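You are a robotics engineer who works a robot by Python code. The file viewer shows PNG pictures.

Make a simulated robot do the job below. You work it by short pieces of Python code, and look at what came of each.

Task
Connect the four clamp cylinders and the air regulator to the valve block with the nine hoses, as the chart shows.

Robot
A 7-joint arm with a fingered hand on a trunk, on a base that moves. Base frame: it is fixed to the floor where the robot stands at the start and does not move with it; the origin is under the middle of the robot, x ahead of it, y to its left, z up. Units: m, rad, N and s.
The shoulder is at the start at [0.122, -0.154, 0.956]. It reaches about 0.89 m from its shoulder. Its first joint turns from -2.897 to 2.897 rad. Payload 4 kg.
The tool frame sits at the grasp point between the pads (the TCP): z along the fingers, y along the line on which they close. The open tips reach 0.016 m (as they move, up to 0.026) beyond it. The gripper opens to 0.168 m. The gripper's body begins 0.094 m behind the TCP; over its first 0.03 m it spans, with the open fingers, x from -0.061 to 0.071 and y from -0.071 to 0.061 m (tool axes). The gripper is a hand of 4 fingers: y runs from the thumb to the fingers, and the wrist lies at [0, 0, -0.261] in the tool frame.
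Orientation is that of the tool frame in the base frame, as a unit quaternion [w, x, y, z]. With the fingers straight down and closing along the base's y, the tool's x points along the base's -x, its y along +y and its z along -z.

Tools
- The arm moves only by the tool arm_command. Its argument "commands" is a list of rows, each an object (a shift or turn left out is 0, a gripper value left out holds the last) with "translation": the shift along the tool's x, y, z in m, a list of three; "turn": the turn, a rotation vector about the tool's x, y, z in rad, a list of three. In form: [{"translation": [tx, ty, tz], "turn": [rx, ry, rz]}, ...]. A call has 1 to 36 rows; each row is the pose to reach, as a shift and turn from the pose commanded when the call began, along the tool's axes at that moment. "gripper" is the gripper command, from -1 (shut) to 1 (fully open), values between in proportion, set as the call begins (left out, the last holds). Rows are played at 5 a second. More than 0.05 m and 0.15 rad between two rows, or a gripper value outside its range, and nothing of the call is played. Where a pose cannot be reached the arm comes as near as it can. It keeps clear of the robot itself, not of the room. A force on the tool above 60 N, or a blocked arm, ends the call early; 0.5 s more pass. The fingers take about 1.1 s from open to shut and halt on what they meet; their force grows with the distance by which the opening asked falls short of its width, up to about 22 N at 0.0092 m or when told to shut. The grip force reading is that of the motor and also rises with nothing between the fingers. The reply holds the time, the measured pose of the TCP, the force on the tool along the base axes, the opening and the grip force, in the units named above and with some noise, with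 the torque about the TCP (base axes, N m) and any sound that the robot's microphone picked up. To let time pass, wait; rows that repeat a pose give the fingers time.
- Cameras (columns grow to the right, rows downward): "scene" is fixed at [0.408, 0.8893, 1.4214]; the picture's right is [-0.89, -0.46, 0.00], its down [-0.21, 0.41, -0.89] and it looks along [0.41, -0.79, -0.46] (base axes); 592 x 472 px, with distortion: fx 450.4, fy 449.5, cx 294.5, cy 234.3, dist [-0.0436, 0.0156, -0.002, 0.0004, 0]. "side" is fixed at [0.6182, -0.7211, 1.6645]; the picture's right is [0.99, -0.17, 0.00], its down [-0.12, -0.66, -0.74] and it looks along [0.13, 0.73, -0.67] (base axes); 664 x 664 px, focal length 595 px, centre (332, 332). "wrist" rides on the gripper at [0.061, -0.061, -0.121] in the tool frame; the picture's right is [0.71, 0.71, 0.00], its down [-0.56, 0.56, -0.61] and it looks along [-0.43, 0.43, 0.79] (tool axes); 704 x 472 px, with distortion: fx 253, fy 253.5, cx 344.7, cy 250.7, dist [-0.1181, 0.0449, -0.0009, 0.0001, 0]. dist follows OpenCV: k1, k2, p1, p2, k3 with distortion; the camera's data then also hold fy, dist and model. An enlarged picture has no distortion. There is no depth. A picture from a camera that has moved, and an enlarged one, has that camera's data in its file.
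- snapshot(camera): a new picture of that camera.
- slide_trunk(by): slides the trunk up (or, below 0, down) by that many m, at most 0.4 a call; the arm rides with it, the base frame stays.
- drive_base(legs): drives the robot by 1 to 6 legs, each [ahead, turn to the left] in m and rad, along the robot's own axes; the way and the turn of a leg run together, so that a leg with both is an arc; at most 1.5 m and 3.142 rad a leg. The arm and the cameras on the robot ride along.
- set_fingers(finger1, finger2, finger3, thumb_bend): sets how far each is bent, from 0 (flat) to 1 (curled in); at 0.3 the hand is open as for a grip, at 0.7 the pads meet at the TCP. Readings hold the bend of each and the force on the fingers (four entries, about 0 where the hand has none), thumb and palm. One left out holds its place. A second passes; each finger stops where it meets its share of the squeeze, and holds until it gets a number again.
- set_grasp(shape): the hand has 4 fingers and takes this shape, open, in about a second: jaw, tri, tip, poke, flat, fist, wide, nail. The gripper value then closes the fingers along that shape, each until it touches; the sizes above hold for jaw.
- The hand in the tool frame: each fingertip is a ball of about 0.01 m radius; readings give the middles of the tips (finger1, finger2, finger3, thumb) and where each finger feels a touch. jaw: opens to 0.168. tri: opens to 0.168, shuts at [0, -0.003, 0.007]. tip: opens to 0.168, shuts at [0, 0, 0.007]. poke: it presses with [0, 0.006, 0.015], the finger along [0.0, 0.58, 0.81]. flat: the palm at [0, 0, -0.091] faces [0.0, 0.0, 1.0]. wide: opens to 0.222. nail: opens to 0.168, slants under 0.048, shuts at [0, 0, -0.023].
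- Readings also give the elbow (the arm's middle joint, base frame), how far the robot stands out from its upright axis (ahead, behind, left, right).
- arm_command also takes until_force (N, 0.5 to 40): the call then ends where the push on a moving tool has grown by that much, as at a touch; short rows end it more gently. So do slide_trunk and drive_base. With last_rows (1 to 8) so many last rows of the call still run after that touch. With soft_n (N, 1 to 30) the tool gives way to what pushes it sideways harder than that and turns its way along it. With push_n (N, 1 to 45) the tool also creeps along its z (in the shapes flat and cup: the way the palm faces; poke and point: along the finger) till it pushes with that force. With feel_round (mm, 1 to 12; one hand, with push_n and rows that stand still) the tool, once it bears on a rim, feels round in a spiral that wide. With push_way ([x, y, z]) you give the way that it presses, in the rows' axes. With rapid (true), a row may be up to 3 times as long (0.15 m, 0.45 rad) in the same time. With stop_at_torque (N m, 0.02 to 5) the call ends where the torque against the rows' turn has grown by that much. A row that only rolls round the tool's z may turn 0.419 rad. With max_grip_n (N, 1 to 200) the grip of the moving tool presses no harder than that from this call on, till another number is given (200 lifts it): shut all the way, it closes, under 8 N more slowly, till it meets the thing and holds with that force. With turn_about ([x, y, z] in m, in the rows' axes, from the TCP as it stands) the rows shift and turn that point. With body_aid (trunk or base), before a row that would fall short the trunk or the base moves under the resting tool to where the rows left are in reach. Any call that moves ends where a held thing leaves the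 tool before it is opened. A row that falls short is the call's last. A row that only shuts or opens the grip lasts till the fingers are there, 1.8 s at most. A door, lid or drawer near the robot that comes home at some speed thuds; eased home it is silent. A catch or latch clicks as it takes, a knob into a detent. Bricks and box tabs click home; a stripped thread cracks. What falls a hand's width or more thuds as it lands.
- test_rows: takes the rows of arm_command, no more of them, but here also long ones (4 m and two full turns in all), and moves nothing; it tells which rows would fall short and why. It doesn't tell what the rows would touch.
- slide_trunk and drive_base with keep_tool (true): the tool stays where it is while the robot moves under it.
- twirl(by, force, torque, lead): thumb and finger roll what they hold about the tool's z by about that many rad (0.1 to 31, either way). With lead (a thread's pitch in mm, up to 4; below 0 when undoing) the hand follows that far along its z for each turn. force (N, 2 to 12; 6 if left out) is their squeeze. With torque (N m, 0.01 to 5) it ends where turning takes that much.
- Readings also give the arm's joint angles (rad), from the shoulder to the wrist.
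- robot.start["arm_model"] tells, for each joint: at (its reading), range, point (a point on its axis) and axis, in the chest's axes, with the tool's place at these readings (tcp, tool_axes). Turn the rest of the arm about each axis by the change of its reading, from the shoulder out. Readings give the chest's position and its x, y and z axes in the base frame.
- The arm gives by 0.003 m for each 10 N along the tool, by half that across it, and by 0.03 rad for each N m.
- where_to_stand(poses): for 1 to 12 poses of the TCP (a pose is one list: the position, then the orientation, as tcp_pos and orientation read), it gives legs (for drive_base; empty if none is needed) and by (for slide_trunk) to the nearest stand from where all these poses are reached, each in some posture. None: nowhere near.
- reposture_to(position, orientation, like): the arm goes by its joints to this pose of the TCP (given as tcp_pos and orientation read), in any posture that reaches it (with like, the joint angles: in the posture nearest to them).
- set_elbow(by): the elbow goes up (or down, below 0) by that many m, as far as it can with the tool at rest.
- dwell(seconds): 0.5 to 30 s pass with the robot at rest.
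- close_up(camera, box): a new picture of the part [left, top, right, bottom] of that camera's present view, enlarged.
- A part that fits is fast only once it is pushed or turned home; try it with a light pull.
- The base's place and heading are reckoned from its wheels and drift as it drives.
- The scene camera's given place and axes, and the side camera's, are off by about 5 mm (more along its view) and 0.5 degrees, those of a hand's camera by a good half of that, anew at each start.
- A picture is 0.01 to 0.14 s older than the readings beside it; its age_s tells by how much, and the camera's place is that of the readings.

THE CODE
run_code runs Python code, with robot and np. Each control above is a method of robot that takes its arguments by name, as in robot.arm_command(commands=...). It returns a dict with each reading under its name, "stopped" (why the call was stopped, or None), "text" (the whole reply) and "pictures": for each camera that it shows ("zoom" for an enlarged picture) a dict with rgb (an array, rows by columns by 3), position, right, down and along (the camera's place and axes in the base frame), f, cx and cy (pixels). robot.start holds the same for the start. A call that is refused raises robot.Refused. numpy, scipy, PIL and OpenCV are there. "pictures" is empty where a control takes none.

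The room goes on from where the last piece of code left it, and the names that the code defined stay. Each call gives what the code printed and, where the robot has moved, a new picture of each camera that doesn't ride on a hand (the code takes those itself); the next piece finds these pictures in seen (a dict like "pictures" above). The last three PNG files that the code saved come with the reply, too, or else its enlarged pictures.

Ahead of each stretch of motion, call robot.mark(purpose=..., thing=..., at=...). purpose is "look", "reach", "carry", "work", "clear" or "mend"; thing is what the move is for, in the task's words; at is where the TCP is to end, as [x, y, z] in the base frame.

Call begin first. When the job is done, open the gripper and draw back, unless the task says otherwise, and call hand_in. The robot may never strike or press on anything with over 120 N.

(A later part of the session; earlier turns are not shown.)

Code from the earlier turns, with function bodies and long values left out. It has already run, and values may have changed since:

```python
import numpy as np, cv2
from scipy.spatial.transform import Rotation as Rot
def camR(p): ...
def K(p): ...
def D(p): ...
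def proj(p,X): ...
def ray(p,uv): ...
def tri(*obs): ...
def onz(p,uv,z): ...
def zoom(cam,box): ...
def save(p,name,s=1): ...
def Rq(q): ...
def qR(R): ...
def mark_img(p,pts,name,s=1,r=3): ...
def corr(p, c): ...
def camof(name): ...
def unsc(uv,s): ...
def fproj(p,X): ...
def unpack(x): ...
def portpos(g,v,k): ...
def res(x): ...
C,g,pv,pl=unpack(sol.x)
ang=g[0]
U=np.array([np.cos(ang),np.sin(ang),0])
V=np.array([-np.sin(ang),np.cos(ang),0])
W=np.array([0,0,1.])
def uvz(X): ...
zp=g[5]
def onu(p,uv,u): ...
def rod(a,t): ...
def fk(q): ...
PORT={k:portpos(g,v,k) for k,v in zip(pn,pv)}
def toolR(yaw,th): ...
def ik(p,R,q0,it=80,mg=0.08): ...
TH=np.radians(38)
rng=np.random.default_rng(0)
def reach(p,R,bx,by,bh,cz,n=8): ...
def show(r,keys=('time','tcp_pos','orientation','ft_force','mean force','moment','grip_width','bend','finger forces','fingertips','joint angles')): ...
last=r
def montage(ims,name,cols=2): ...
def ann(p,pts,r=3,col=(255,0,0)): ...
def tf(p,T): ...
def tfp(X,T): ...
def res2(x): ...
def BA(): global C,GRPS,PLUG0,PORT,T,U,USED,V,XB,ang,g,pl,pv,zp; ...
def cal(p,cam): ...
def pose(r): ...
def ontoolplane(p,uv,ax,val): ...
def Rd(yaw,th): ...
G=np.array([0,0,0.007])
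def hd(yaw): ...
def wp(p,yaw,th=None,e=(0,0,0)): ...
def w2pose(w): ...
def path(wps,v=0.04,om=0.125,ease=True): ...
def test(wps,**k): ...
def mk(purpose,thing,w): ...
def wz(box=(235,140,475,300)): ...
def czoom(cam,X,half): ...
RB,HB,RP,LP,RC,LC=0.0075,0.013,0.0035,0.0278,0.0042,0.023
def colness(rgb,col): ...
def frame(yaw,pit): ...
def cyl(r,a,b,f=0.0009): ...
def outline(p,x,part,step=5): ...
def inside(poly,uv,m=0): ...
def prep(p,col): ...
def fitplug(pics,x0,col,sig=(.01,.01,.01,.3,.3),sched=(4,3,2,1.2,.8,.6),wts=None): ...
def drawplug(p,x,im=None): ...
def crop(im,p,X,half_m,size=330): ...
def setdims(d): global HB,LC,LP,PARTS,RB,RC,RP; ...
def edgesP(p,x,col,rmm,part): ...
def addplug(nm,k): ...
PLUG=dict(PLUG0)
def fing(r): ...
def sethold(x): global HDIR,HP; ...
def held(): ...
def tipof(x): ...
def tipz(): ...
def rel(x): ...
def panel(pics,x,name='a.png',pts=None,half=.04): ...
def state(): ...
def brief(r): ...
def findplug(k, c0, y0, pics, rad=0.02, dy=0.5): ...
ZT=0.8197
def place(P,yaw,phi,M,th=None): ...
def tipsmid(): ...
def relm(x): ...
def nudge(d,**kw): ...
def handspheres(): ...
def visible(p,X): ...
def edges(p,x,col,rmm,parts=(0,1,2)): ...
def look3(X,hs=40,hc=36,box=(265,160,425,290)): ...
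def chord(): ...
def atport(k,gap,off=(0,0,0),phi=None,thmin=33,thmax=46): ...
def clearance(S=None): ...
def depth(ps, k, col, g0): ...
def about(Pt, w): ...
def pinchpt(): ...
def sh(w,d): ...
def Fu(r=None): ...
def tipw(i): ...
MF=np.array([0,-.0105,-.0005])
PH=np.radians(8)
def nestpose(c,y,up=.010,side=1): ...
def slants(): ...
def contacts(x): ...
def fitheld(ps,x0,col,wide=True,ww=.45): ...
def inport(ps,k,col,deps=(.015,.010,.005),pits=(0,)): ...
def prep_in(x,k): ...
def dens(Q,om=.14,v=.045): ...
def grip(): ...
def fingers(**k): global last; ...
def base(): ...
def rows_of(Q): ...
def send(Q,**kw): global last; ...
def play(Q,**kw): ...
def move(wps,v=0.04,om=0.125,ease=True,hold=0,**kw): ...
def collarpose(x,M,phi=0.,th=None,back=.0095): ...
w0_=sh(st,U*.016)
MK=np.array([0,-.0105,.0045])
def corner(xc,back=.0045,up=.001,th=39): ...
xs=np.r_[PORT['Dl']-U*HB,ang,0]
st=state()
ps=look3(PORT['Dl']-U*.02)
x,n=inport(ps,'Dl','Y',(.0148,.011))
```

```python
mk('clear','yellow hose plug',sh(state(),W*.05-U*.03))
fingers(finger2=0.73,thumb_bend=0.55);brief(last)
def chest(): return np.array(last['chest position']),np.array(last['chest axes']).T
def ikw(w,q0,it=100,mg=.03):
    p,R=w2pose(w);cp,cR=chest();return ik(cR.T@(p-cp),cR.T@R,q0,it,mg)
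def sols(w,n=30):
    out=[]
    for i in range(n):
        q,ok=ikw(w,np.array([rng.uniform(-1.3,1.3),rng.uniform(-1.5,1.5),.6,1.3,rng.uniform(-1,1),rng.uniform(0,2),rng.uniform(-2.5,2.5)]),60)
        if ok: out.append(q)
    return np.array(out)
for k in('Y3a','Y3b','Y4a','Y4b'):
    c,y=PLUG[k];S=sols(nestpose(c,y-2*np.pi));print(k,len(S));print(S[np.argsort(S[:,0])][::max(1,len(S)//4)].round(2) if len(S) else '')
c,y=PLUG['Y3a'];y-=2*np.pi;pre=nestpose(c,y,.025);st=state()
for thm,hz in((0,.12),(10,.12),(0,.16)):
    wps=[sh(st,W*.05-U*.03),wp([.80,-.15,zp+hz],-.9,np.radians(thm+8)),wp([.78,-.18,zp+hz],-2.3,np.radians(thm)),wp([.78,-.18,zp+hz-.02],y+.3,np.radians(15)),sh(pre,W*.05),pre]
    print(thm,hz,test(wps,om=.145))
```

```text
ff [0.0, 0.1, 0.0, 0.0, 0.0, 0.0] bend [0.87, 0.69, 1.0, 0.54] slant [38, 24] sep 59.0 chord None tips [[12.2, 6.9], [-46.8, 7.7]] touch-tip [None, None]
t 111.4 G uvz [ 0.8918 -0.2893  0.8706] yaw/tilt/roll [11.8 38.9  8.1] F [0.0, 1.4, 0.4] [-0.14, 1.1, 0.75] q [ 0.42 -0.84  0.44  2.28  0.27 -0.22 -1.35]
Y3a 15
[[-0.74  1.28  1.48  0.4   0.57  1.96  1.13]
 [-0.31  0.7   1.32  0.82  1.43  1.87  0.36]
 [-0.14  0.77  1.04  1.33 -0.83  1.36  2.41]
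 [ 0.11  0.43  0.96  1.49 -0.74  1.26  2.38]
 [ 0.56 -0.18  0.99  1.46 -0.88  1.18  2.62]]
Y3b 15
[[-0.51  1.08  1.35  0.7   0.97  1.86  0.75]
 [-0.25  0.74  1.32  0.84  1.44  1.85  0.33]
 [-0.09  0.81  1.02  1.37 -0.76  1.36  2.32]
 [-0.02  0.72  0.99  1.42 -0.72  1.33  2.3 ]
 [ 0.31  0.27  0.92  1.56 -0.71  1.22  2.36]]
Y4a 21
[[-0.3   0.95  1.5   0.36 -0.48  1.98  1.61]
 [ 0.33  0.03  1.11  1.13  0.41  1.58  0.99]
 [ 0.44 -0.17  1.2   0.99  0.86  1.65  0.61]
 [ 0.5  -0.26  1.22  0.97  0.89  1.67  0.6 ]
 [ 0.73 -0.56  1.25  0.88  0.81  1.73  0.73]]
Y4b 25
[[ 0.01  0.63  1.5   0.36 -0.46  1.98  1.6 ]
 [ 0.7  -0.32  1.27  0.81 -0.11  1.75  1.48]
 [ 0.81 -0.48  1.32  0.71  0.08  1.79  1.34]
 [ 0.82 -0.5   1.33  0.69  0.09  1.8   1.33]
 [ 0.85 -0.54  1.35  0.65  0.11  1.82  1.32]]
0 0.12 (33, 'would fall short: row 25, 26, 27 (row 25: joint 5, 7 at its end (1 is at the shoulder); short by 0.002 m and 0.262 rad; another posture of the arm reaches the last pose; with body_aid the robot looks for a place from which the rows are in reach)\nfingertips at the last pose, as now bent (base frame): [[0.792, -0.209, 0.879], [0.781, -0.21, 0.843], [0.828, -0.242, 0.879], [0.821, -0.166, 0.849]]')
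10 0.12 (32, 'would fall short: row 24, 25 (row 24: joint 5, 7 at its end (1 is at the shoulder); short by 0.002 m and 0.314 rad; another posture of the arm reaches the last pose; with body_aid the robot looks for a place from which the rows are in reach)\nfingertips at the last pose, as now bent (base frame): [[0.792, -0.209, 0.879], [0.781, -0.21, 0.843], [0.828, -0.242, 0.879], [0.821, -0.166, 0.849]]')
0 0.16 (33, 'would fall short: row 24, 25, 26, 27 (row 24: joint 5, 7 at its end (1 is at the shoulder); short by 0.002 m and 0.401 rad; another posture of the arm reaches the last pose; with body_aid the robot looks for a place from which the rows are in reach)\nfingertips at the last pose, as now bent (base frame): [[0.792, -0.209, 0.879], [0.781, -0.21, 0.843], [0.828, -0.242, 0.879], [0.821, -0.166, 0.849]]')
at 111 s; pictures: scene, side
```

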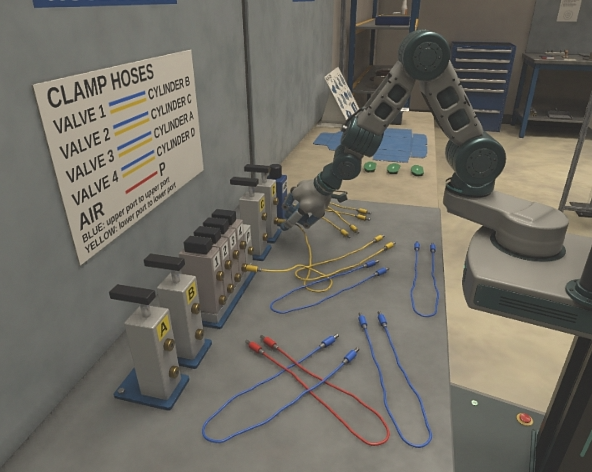

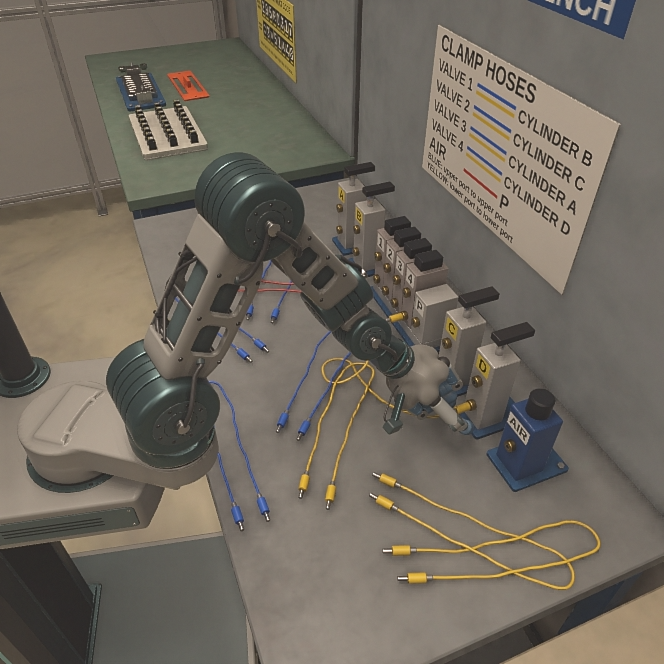

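```python
def test(wps,**k):
    Q=path(wps,**k);rw=rows_of(Q)
    if len(rw)>36: rw=[rw[int(round(i))] for i in np.linspace(len(rw)/36-1,len(rw)-1,36).clip(0)]
    return len(Q),robot.test_rows(commands=rw)['text'].split('\nfingertips')[0][:150]
for hz in(.05,.08):
  for cx,cy in((.76,-.17),(.72,-.15),(.79,-.19)):
    wps=[sh(st,W*.04-U*.04),wp([.79,-.15,zp+hz+.02],-.9,np.radians(15)),wp([cx,cy,zp+hz],-2.3,np.radians(12)),wp([cx,cy,zp+hz-.005],y+.3,np.radians(20)),sh(pre,W*.015),pre]
    print(hz,cx,test(wps,om=.145))
```

```text
0.05 0.76 (31, 'would fall short: row 24, 25 (row 24: joint 5, 7 at its end (1 is at the shoulder); short by 0.002 m and 0.262 rad; another posture of the arm reaches')
0.05 0.72 (31, 'would fall short: row 24, 25 (row 24: joint 5, 7 at its end (1 is at the shoulder); short by 0.002 m and 0.175 rad; another posture of the arm reaches')
0.05 0.79 (31, 'would fall short: row 24, 25, 26 (row 24: joint 5, 7 at its end (1 is at the shoulder); short by 0.003 m and 0.332 rad; another posture of the arm rea')
0.08 0.76 (31, 'would fall short: row 24, 25, 26 (row 24: joint 5, 7 at its end (1 is at the shoulder); short by 0.002 m and 0.262 rad; another posture of the arm rea')
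0.08 0.72 (31, 'would fall short: row 24, 25 (row 24: joint 5, 7 at its end (1 is at the shoulder); short by 0.002 m and 0.175 rad; another posture of the arm reaches')
0.08 0.79 (31, 'would fall short: row 24, 25, 26 (row 24: joint 5, 7 at its end (1 is at the shoulder); short by 0.002 m and 0.332 rad; another posture of the arm rea')
at 111 s; pictures: scene, side
```

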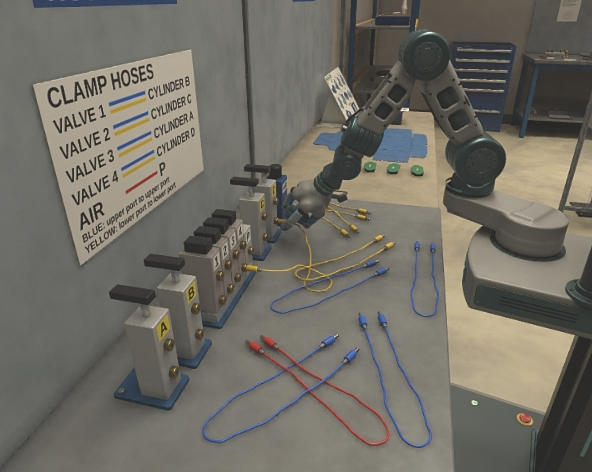

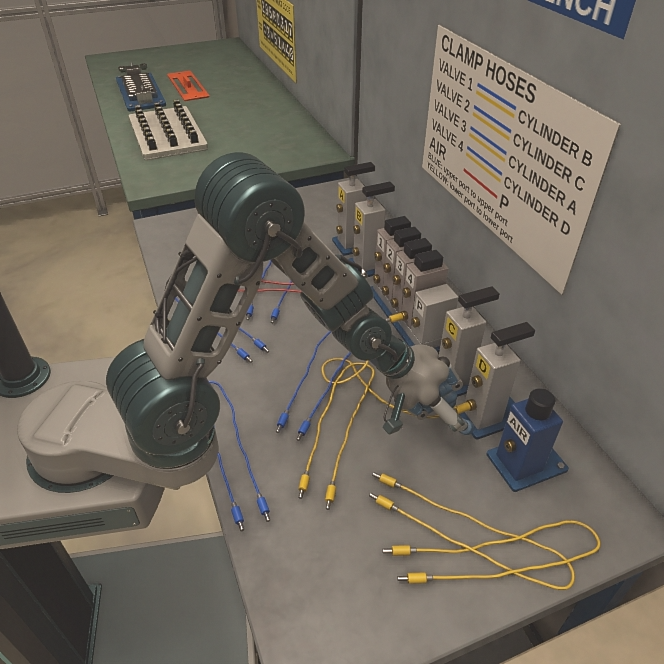

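```python
def rows_of(Q):
    p0,R0=base();out=[];prev=np.zeros(3)
    for w in Q:
        p,R=w2pose(w);rv=Rot.from_matrix(R0.T@R).as_rotvec();a=np.linalg.norm(rv)
        if a>1e-6: rv=min((rv,rv*(1-2*np.pi/a)),key=lambda t:np.linalg.norm(t-prev))
        prev=rv;out.append({'translation':[float(a) for a in R0.T@(p-p0)],'turn':[float(a) for a in rv]})
    return out
for hz in(.06,.10):
  for cx,cy in((.76,-.17),(.79,-.19)):
    wps=[sh(st,W*.04-U*.04),wp([.79,-.15,zp+hz+.02],-.9,np.radians(15)),wp([cx,cy,zp+hz],-2.3,np.radians(12)),wp([cx,cy,zp+hz-.005],y+.3,np.radians(20)),sh(pre,W*.015),pre]
    print(hz,cx,test(wps,om=.145))
```

```text
0.06 0.76 (31, 'every row is in reach')
0.06 0.79 (31, 'every row is in reach')
0.1 0.76 (31, 'every row is in reach')
0.1 0.79 (31, 'every row is in reach')
at 111 s; pictures: scene, side
```

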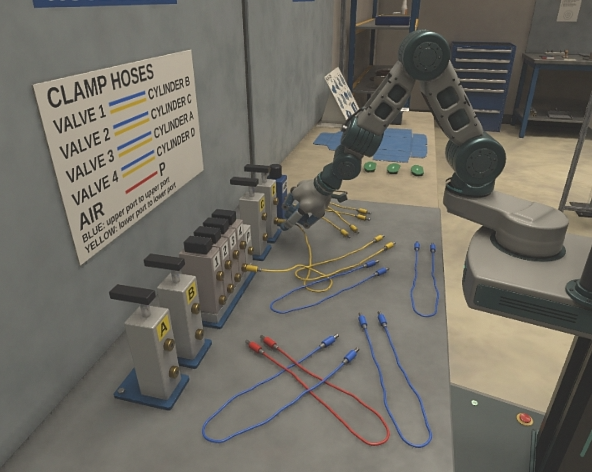

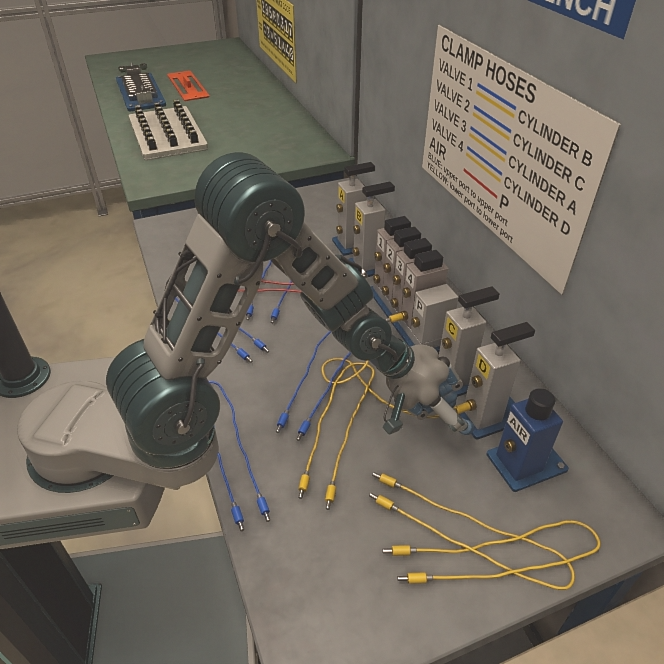

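```python
def toolspheres():
    Cc,rr=handspheres();tp,tR=pose(last);Lc=(Cc-tp)@tR
    return np.r_[Lc,[[.067,-.069,-.134],[.045,-.045,-.13],[0,0,-.275]]],np.r_[rr,.021,.012,.075]
DONE={}
def boxes():
    u0=g[1]+.0105;B=[('table',(0.47,-.63,0),(1.11,.62,ZT)),('wall',(1.11,-2,0),(2,2,2))]
    for k in'ABCD':
        v=uvz(PORT[k+'l'])[1];B+=[(k,(u0,v-.025,0),(u0+.05,v+.025,.985)),(k+' bar',(u0+.01,v-.012,0),(u0+.085,v+.012,1.03)),(k+' foot',(u0-.013,v-.038,0),(u0+.1,v+.038,.828))]
    v=uvz(PORT['AIR'])[1];B+=[('AIR',(u0,v-.027,0),(u0+.056,v+.027,.96)),('knob',(u0+.008,v-.02,0),(u0+.048,v+.02,.996)),('AIR foot',(u0-.013,v-.04,0),(u0+.1,v+.04,.828))]
    B+=[('valves',(u0,-.112,0),(u0+.08,.111,.985)),('coils',(u0+.011,-.06,0),(u0+.06,.104,1.007)),('foot',(u0-.013,-.125,0),(u0+.1,.125,.828))]
    for k,P in PORT.items():
        p=uvz(P);B.append(('port '+k,(p[0],p[1]-.009,p[2]-.009),(u0,p[1]+.009,p[2]+.009)))
        if k in DONE:B.append(('plug '+k,(p[0]-.026,p[1]-.006,p[2]-.006),(p[0],p[1]+.006,p[2]+.006)))
    return B
def clear_path(Q,skip=(),thr=.008):
    Lc,rr=toolspheres();M=np.array([U,V,W]);best={}
    for j,w in enumerate(Q):
        p,R=w2pose(w);q=(Lc@R.T+p)@M.T
        for nm,lo,hi in boxes():
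            if nm in skip: continue
            d=np.linalg.norm(np.maximum(np.maximum(np.array(lo)-q,q-np.array(hi)),0),axis=1)-rr;i=np.argmin(d)
            if d[i]<min(thr,best.get(nm,[9])[0]): best[nm]=(d[i],j,int(i))
    return {k:(round(float(v[0])*1e3,1),'row',v[1],'part',v[2]) for k,v in best.items()}
DONE.update({'4l':'Y2b','Dl':'Y2a'})
wps=[sh(st,W*.04-U*.03),wp([.79,-.15,zp+.12],-.9,np.radians(15)),wp([.76,-.17,zp+.10],-2.3,np.radians(12)),wp([.77,-.18,zp+.08],y+.3,np.radians(20)),sh(pre,W*.02),pre]
print(test(wps,om=.145),clear_path(path(wps,om=.145),thr=.02))
z1=zoom('side',[440,505,610,600]);save(z1['rgb'][130:540],'a.png',1.8);z2=zoom('side',[290,320,400,430]);save(z2,'b.png')
```

```text
(31, 'every row is in reach') {'plug Dl': (12.0, 'row', 0, 'part', 12), 'table': (11.4, 'row', 30, 'part', 12)}
at 111 s; pictures: scene, side, a.png, b.png
```

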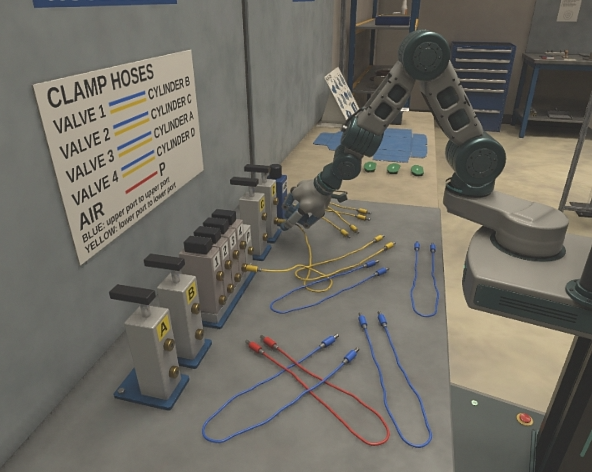

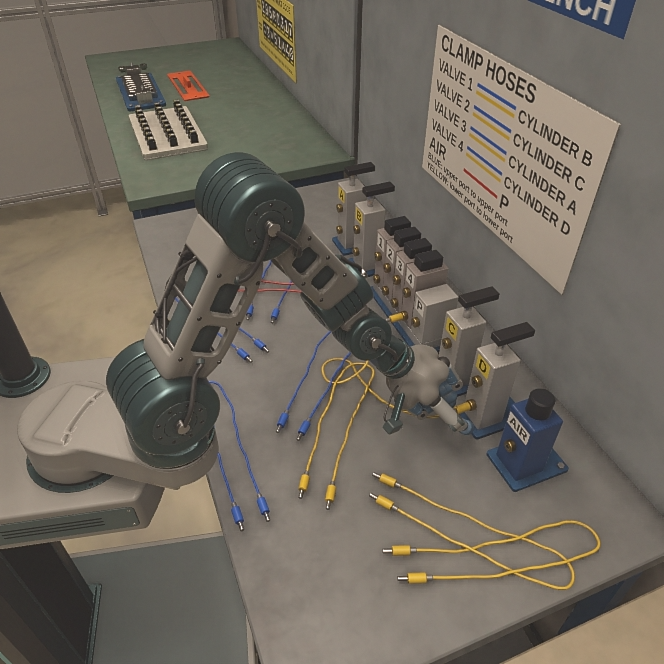

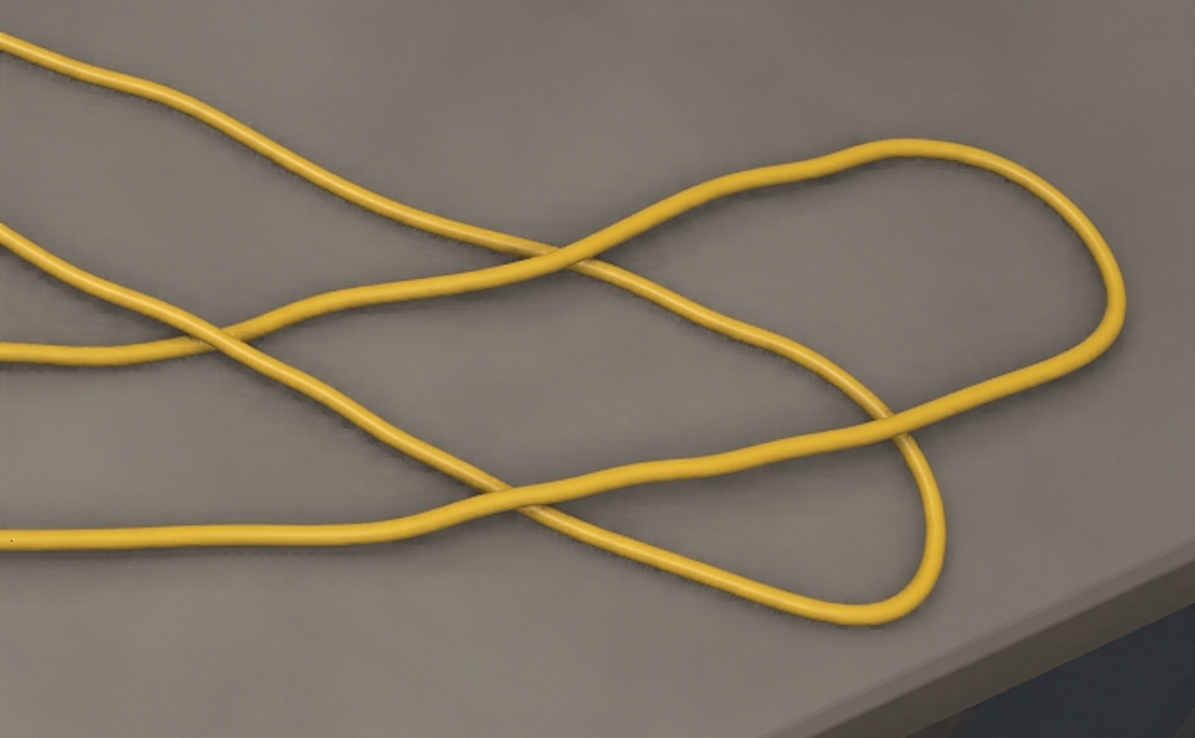

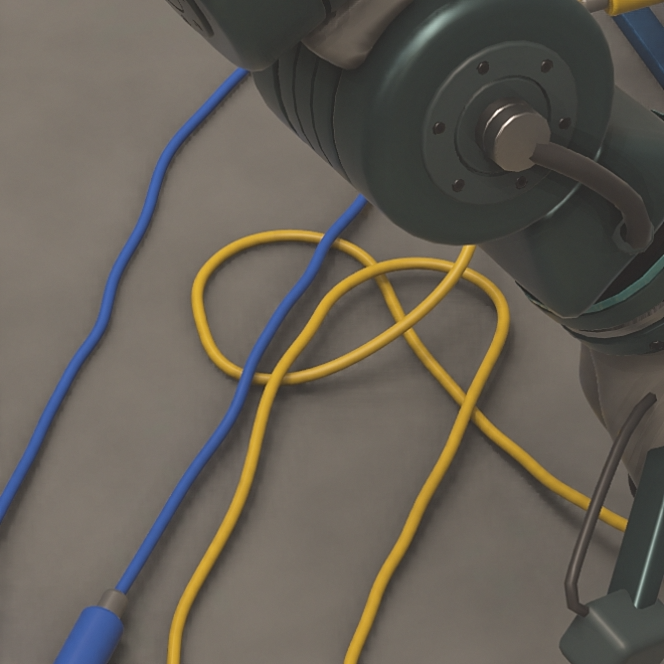

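```python
c,y=PLUG['Y4a'];y-=2*np.pi;pre=nestpose(c,y,.026);st=state()
wps=[sh(st,W*.04-U*.03),wp([.79,-.17,zp+.12],-.9,np.radians(15)),wp([.76,-.25,zp+.10],-2.2,np.radians(12)),wp([.77,-.30,zp+.07],y+.2,np.radians(22)),sh(pre,W*.015),pre]
t_=test(wps,om=.145);print(t_,clear_path(path(wps,om=.145)))
assert 'every row' in t_[1]
mk('reach','yellow hose plug',pre);move(wps,om=.145)
fingers(finger2=0.73,thumb_bend=0.55)
ps=look3(c);x,n=fitplug(ps,np.r_[c,y,0],'Y',sig=(.004,.004,.001,.1,.02));print((x[:3]-c)*1e3,relm(x),n);panel(ps,x)
```

```text
(28, 'every row is in reach') {}
t 117.7 G uvz [ 0.699  -0.4813  0.8444] yaw/tilt/roll [-188.6   37.7    7.9] F [-0.3, -0.7, -0.8]  q [ 0.36 -0.01  1.06  1.16  0.38  1.59  1.02]
  ff [0.1, 0.0, 0.0, 0.1, 0.0, 0.0] bend [0.87, 0.73, 1.0, 0.55] slant [45, 28] sep 44.3 chord None tips [[3.0, 2.2], [-41.0, 7.3]] touch-tip [None, None]
[ 0.6754 -0.3467 -0.0044] ('plug from tips ahead/left/up', array([  1. ,   8. , -21.7]), 'yaw/pitch', array([0.1, 0.1])) [61, 11, 47]
at 119 s; pictures: scene, side, a.png
```

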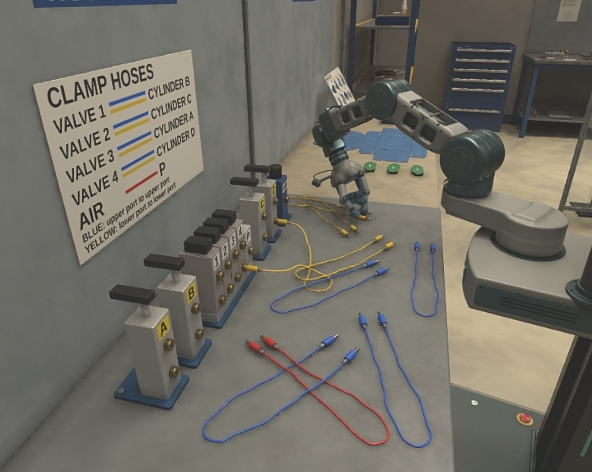

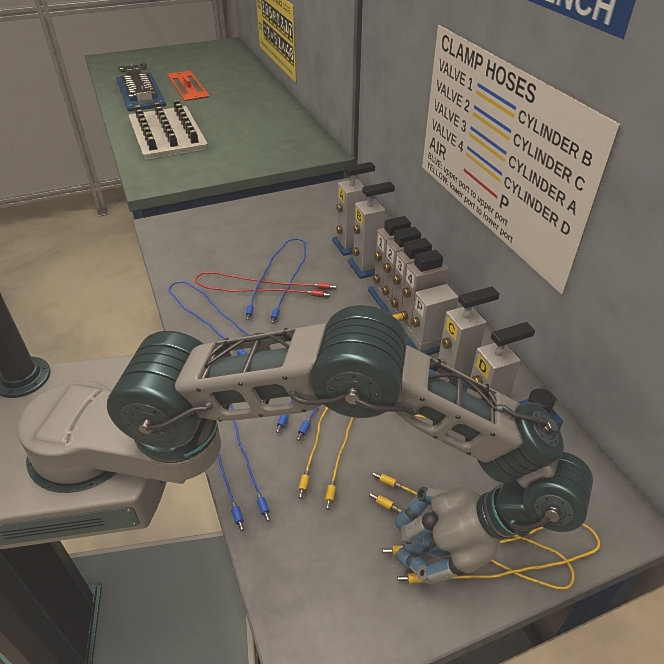

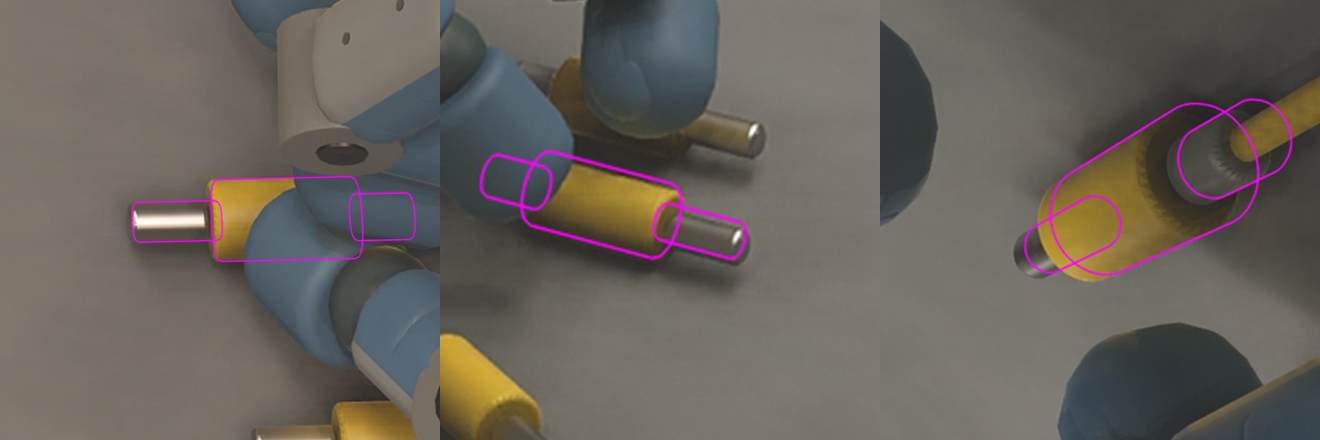

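```python
def descend_close(c,y,col,side=1):
    move([nestpose(c,y,.0088,side)],v=.005,ease=False,until_force=2.0);print('tips',tipz(),last['finger forces'])
    if not last['stopped'] and tipz().min()>6.6: nudge(-W*(tipz().min()-5.8)/1000);print('tips',tipz())
    fingers(finger2=1.0,thumb_bend=1.0);print('tips',tipz(),Fu())
    ps=look3(c);x,n=fitheld(ps,np.r_[c,y,0],col,False);print(relm(x),n,contacts(x));sethold(x);return ps,x
c,y=np.r_[x[:2],zp]+hd(y)*.001,x[3]
ps,x=descend_close(c,y,'Y');panel(ps,x)
```

```text
t 119.7 G uvz [ 0.6989 -0.4817  0.8294] yaw/tilt/roll [-188.2   38.     8.6] F [0.6, 0.6, -0.5]  q [0.33 0.03 1.11 1.14 0.36 1.57 1.02]
tips [6.  7.4] [0.1, 0.0, 0.1, 0.0, 0.0, 0.0]
  ff [0.0, 15.1, 0.1, 0.0, 17.1, 0.0] bend [0.87, 0.74, 1.0, 0.63] slant [48, 45] sep 15.5 chord 10.5 tips [[0.9, 0.1], [-14.6, 0.4]] touch-tip [[4.3, -2.8, 6.7], [2.4, 2.3, 5.3]]
tips [11. 12.] [-0.3  0.6  2.8]
('plug from tips ahead/left/up', array([  0.9,  -1. , -12. ]), 'yaw/pitch', array([-6.5, -1.8])) [50, 24, 7] [{'ax': (-0.5), 'rad': (6.1), 'ang': 37}, {'ax': (-0.3), 'rad': (8.2), 'ang': 50}]
at 121 s; pictures: scene, side, a.png
```

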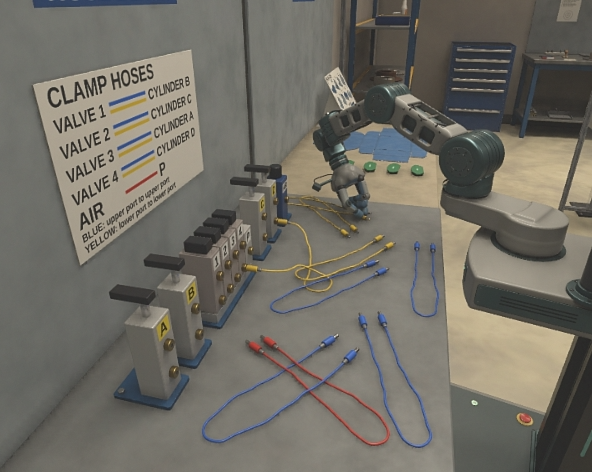

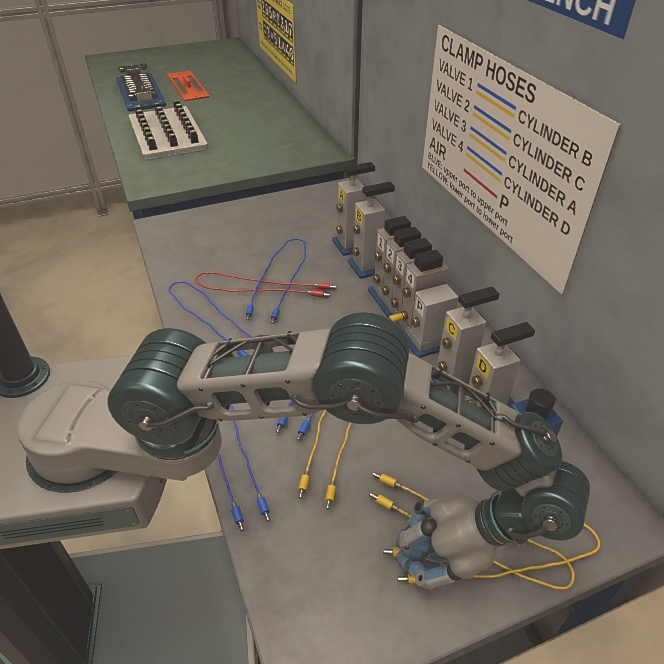

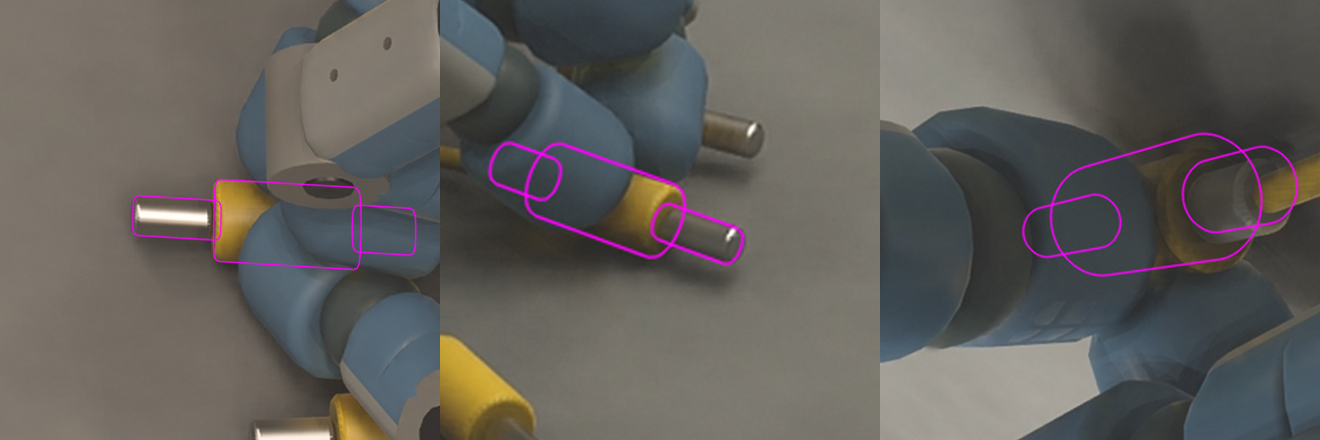

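```python
mk('carry','yellow hose plug',atport('3l',.008))
st=state();move([sh(st,W*.03)],v=.015,ease=False,hold=1);grip()
ps=look3(tipof(held()));x,n=fitheld(ps,held(),'Y');print(relm(x),n,contacts(x));panel(ps,x)
```

```text
t 122.0 G uvz [ 0.6989 -0.4824  0.8631] yaw/tilt/roll [-188.    38.     8.7] F [0.3, 0.8, -0.4]  q [ 0.41 -0.08  1.02  1.17  0.39  1.63  1.02]
  ff [0.0, 14.9, 0.1, 0.0, 13.8, 0.1] bend [0.87, 0.74, 1.0, 0.64] slant [46, 46] sep 16.1 chord 12.5 tips [[3.1, 1.1], [-12.9, -0.3]] touch-tip [[3.5, -2.8, 7.7], [4.6, 0.9, 10.2]]
('plug from tips ahead/left/up', array([  2.5,  -3.2, -12.5]), 'yaw/pitch', array([-9. ,  2.5])) [59, 17, 20] [{'ax': (-0.4), 'rad': (7.9), 'ang': 26}, {'ax': (-0.5), 'rad': (6.1), 'ang': 27}]
at 122 s; pictures: scene, side, a.png
```

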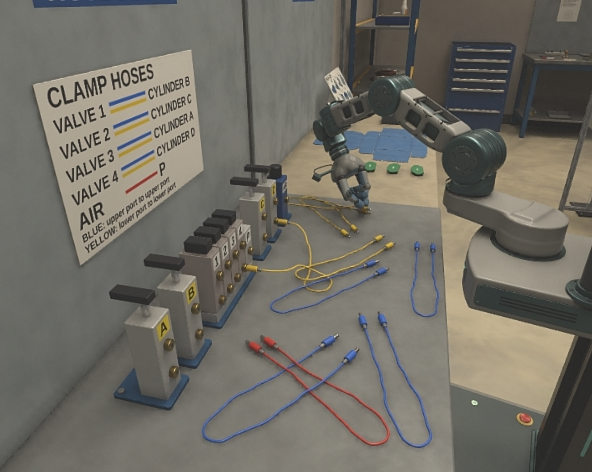

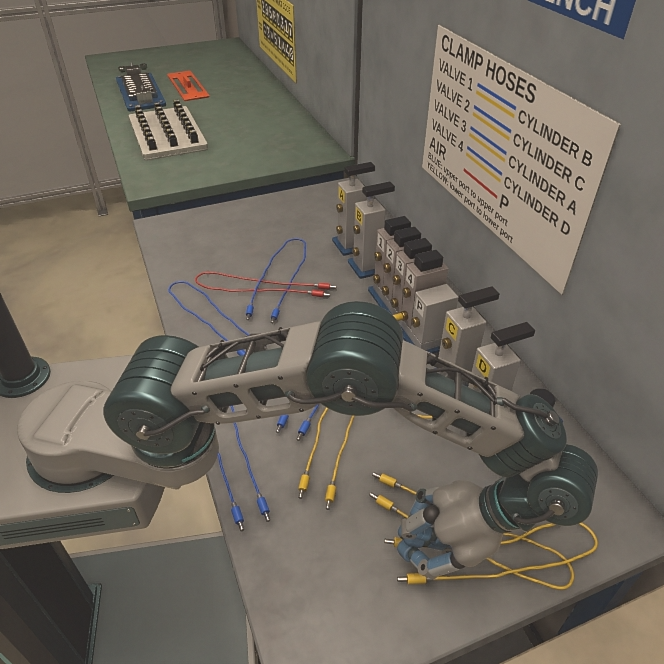

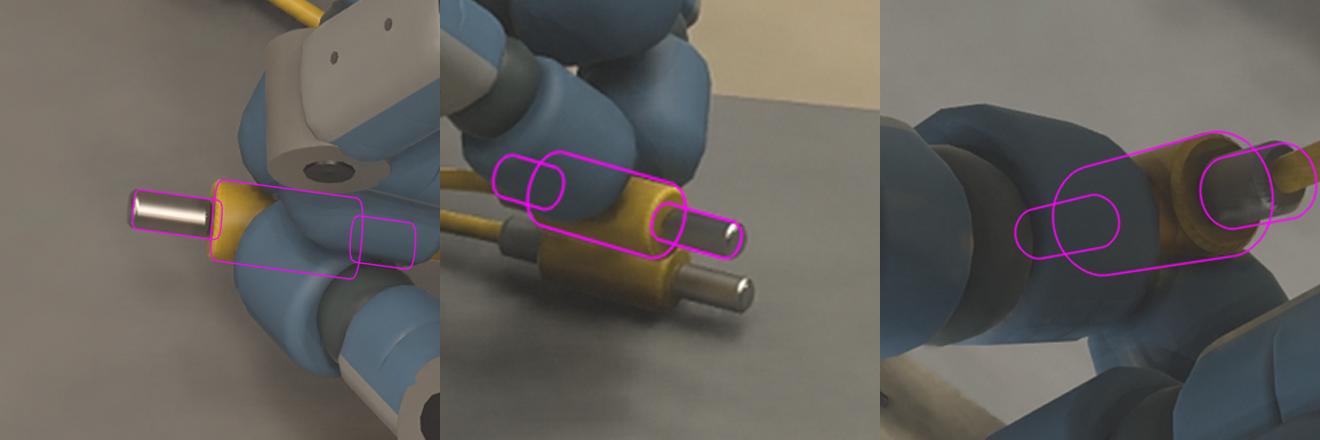

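```python
sethold(x);tgt=atport('3l',.008,thmin=38);st=state();ph=(st[5],0,0)
wps=[wp([.77,-.28,zp+.075],st[3]+.35,np.radians(24),ph),wp([.78,-.12,zp+.085],-1.55,np.radians(17),ph),wp([.80,.08,zp+.08],-.2,np.radians(32),ph),sh(tgt,-U*.03+W*.008),tgt]
t_=test(wps,om=.145);print(t_,clear_path(path(wps,om=.145)))
assert 'every row' in t_[1]
move(wps,om=.145);grip()
ps=look3(tipof(held()));x,n=fitheld(ps,held(),'Y');print(relm(x),n,contacts(x),prep_in(x,'3l'));panel(ps,x)
```

```text
(28, 'every row is in reach') {}
t 124.9 G uvz [ 0.7251 -0.3198  0.9087] yaw/tilt/roll [-111.1   19.1    9. ] F [-0.5, 0.3, 0.1]  q [ 0.17 -0.43  0.37  1.98  0.38  1.08  0.33]
  >> ['stopped in row 12: the held thing left the tool; the commanded pose is now the measured one']
  ff [0.1, 0.1, 0.0, 0.1, 0.0, 0.0] bend [0.87, 0.74, 1.0, 0.65] slant [46, 48] sep 13.9 chord None tips [[3.1, 1.1], [-10.5, -1.7]] touch-tip [None, None]
('plug from tips ahead/left/up', array([ -3.4,  -4.1, -14.6]), 'yaw/pitch', array([-22.6, -37.9])) [0, 3, 17] [None, None] ('depth/left/up', array([-215.4, -326.9,   13.2]), 'yaw/pitch', array([-145.7,  -37.9]))
at 125 s; pictures: scene, side, a.png
```

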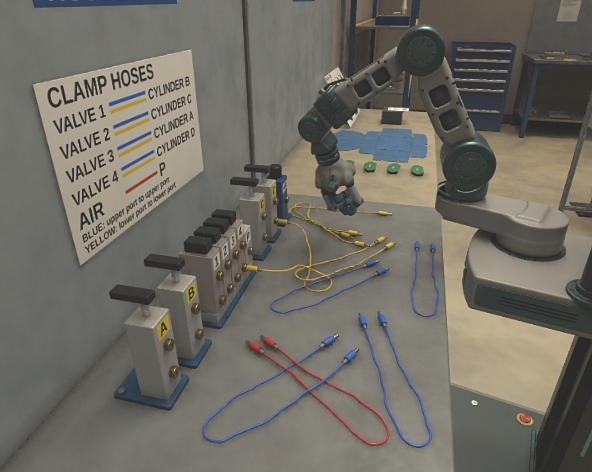

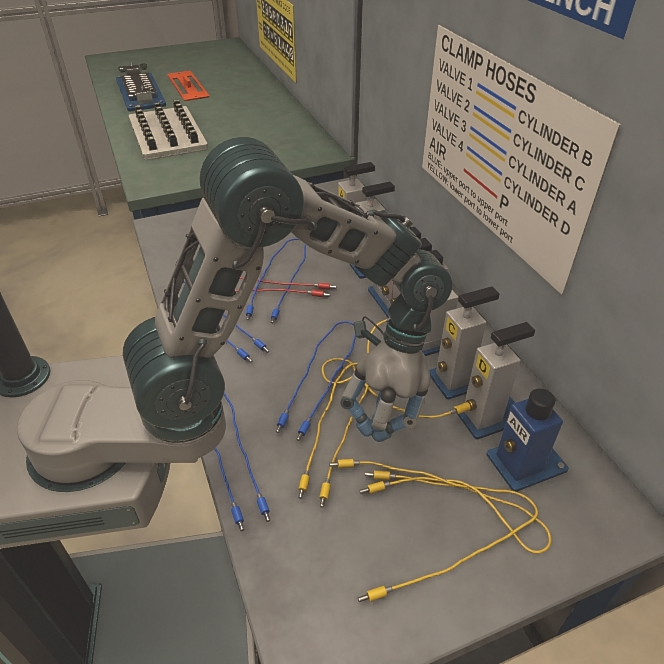

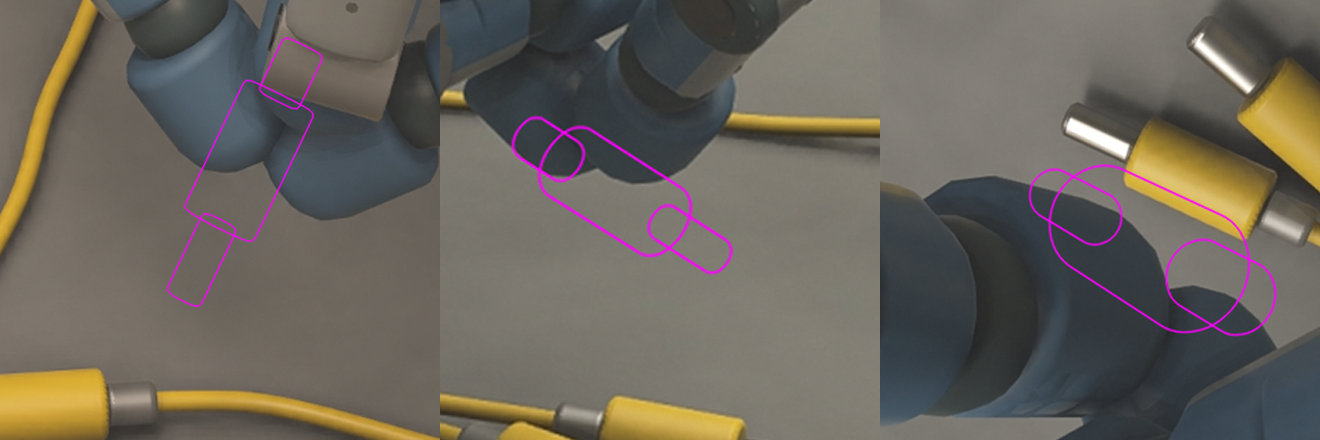

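```python
import inspect
print('G',G,'MF',MF,'MK',MK,'HB',HB,'LP',LP,'PH',PH,'TH',TH)
ps_=robot.snapshot(camera='side')['pictures']['side']
z1=zoom('side',[220,380,460,620])
z2=zoom('side',[20,330,660,660])
save(z1,'a.png');save(z2,'b.png')
```

```text
G [0.    0.    0.007] MF [ 0.     -0.0105 -0.0005] MK [ 0.     -0.0105  0.0045] HB 0.013 LP 0.0278 PH 0.13962634015954636 TH 0.6632251157578453
at 125 s; pictures: a.png, b.png
```

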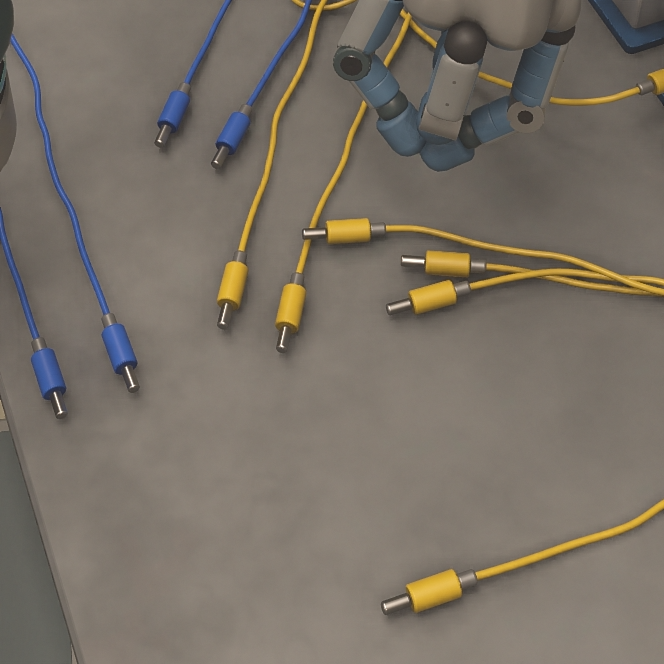

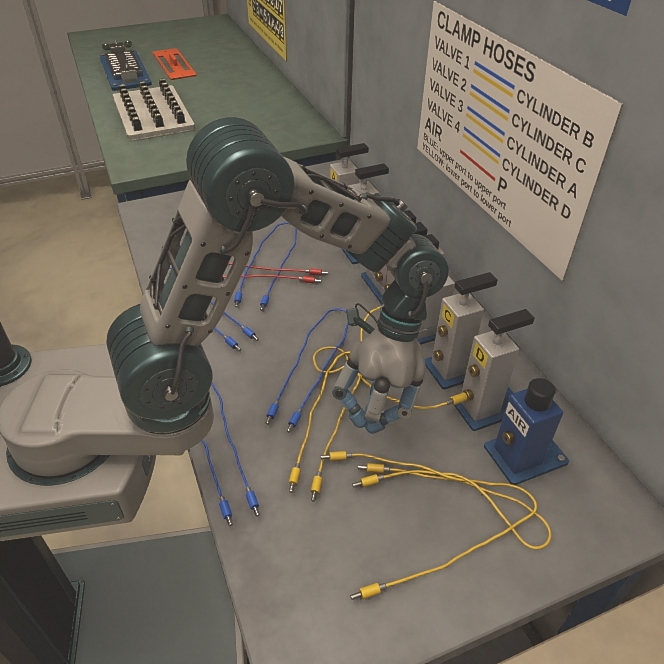

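```python
z1=zoom('side',[320,420,570,610]);save(z1,'a.png')
sc_=robot.snapshot(camera='scene')['pictures']['scene'];save(sc_,'b.png',1.5)
w_=robot.snapshot(camera='wrist')['pictures']['wrist'];save(w_,'c.png',1.3)
pS=cal(ps_,'side')
for k,px,y0 in [('Y4a',(346,463),-190),('Y3a',(382,475),-190),('Y3b',(377,487),-175),('Y4b',(377,593),-170),('Y1a',(304,482),-110),('Y1b',(325,489),-110),('B3a',(283,418),-120),('B3b',(304,427),-125)]:
    c0=onz(pS,px,zp);pics=[czoom('side',c0,40),czoom('scene',c0,36)]
    x,n=findplug(k,c0,np.radians(y0),pics[:1],.008,.4)
    print(k,x[:3].round(4),uvz(x[:3]),np.degrees(x[3:]).round(1),n);PLUG[k]=(x[:3],x[3])
```

```text
Y4a [ 0.7351 -0.1494  0.8262] [ 0.6881 -0.2986  0.8262] [-186.7   -1.9] [117]
Y3a [ 0.7888 -0.1828  0.8265] [ 0.7337 -0.3424  0.8265] [-195.1   -0.3] [125]
Y3b [ 0.7746 -0.2034  0.8263] [ 0.7156 -0.3596  0.8263] [-173.2   -1.7] [130]
Y4b [ 0.736  -0.3716  0.8261] [ 0.6429 -0.5162  0.8261] [-171.3   -0.5] [142]
Y1a [ 0.6602 -0.1753  0.826 ] [ 0.6095 -0.3084  0.826 ] [-110.1    1. ] [111]
Y1b [ 0.6915 -0.1964  0.826 ] [ 0.6357 -0.3355  0.826 ] [-110.4    1. ] [113]
B3a [ 0.6409 -0.0391  0.8261] [ 0.6188 -0.1711  0.8261] [-115.9    1. ] [95]
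B3b [ 0.6763 -0.0631  0.8261] [ 0.6485 -0.202   0.8261] [-121.4    0.8] [102]
at 125 s; pictures: a.png, b.png, c.png
```

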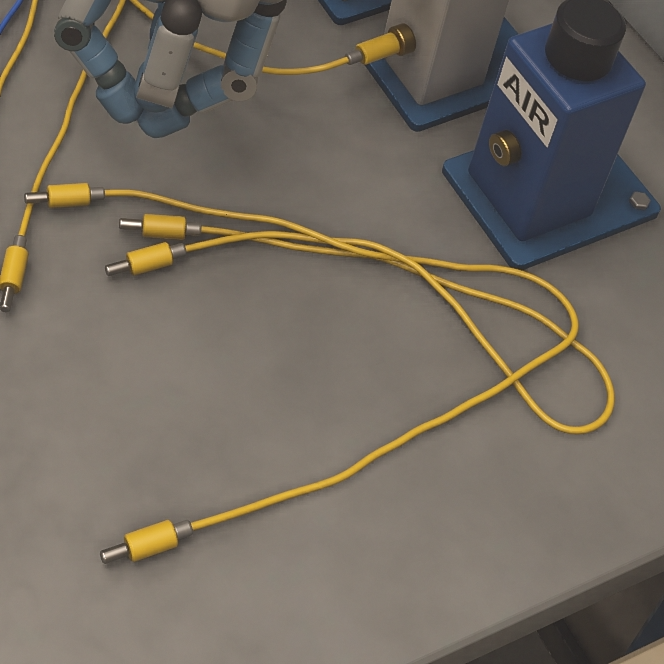

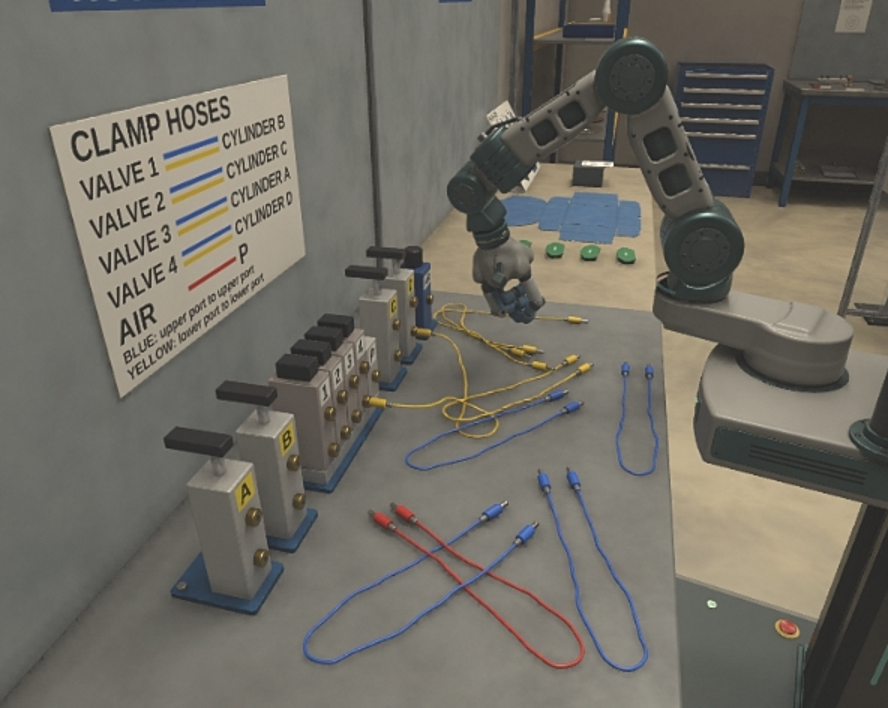

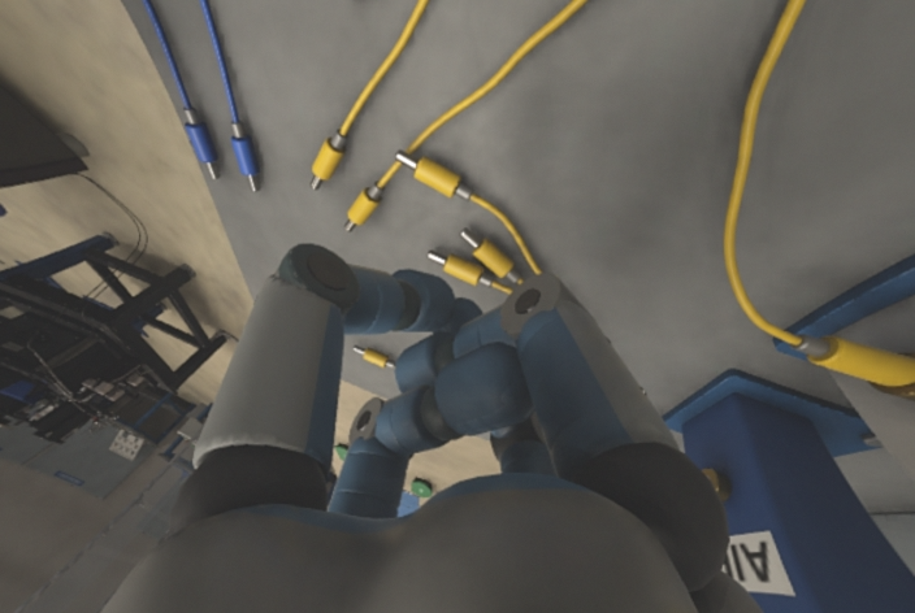

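```python
z1=zoom('side',[395,470,505,580]);z2=zoom('side',[480,490,570,580]);montage([z1,z2],'a.png')
z3=zoom('scene',[275,190,385,278]);z4=zoom('scene',[260,230,370,318]);montage([z3,z4],'b.png')
z5=zoom('side',[290,310,410,430]);save(z5,'c.png')
```

```text
at 125 s; pictures: a.png, b.png, c.png
```

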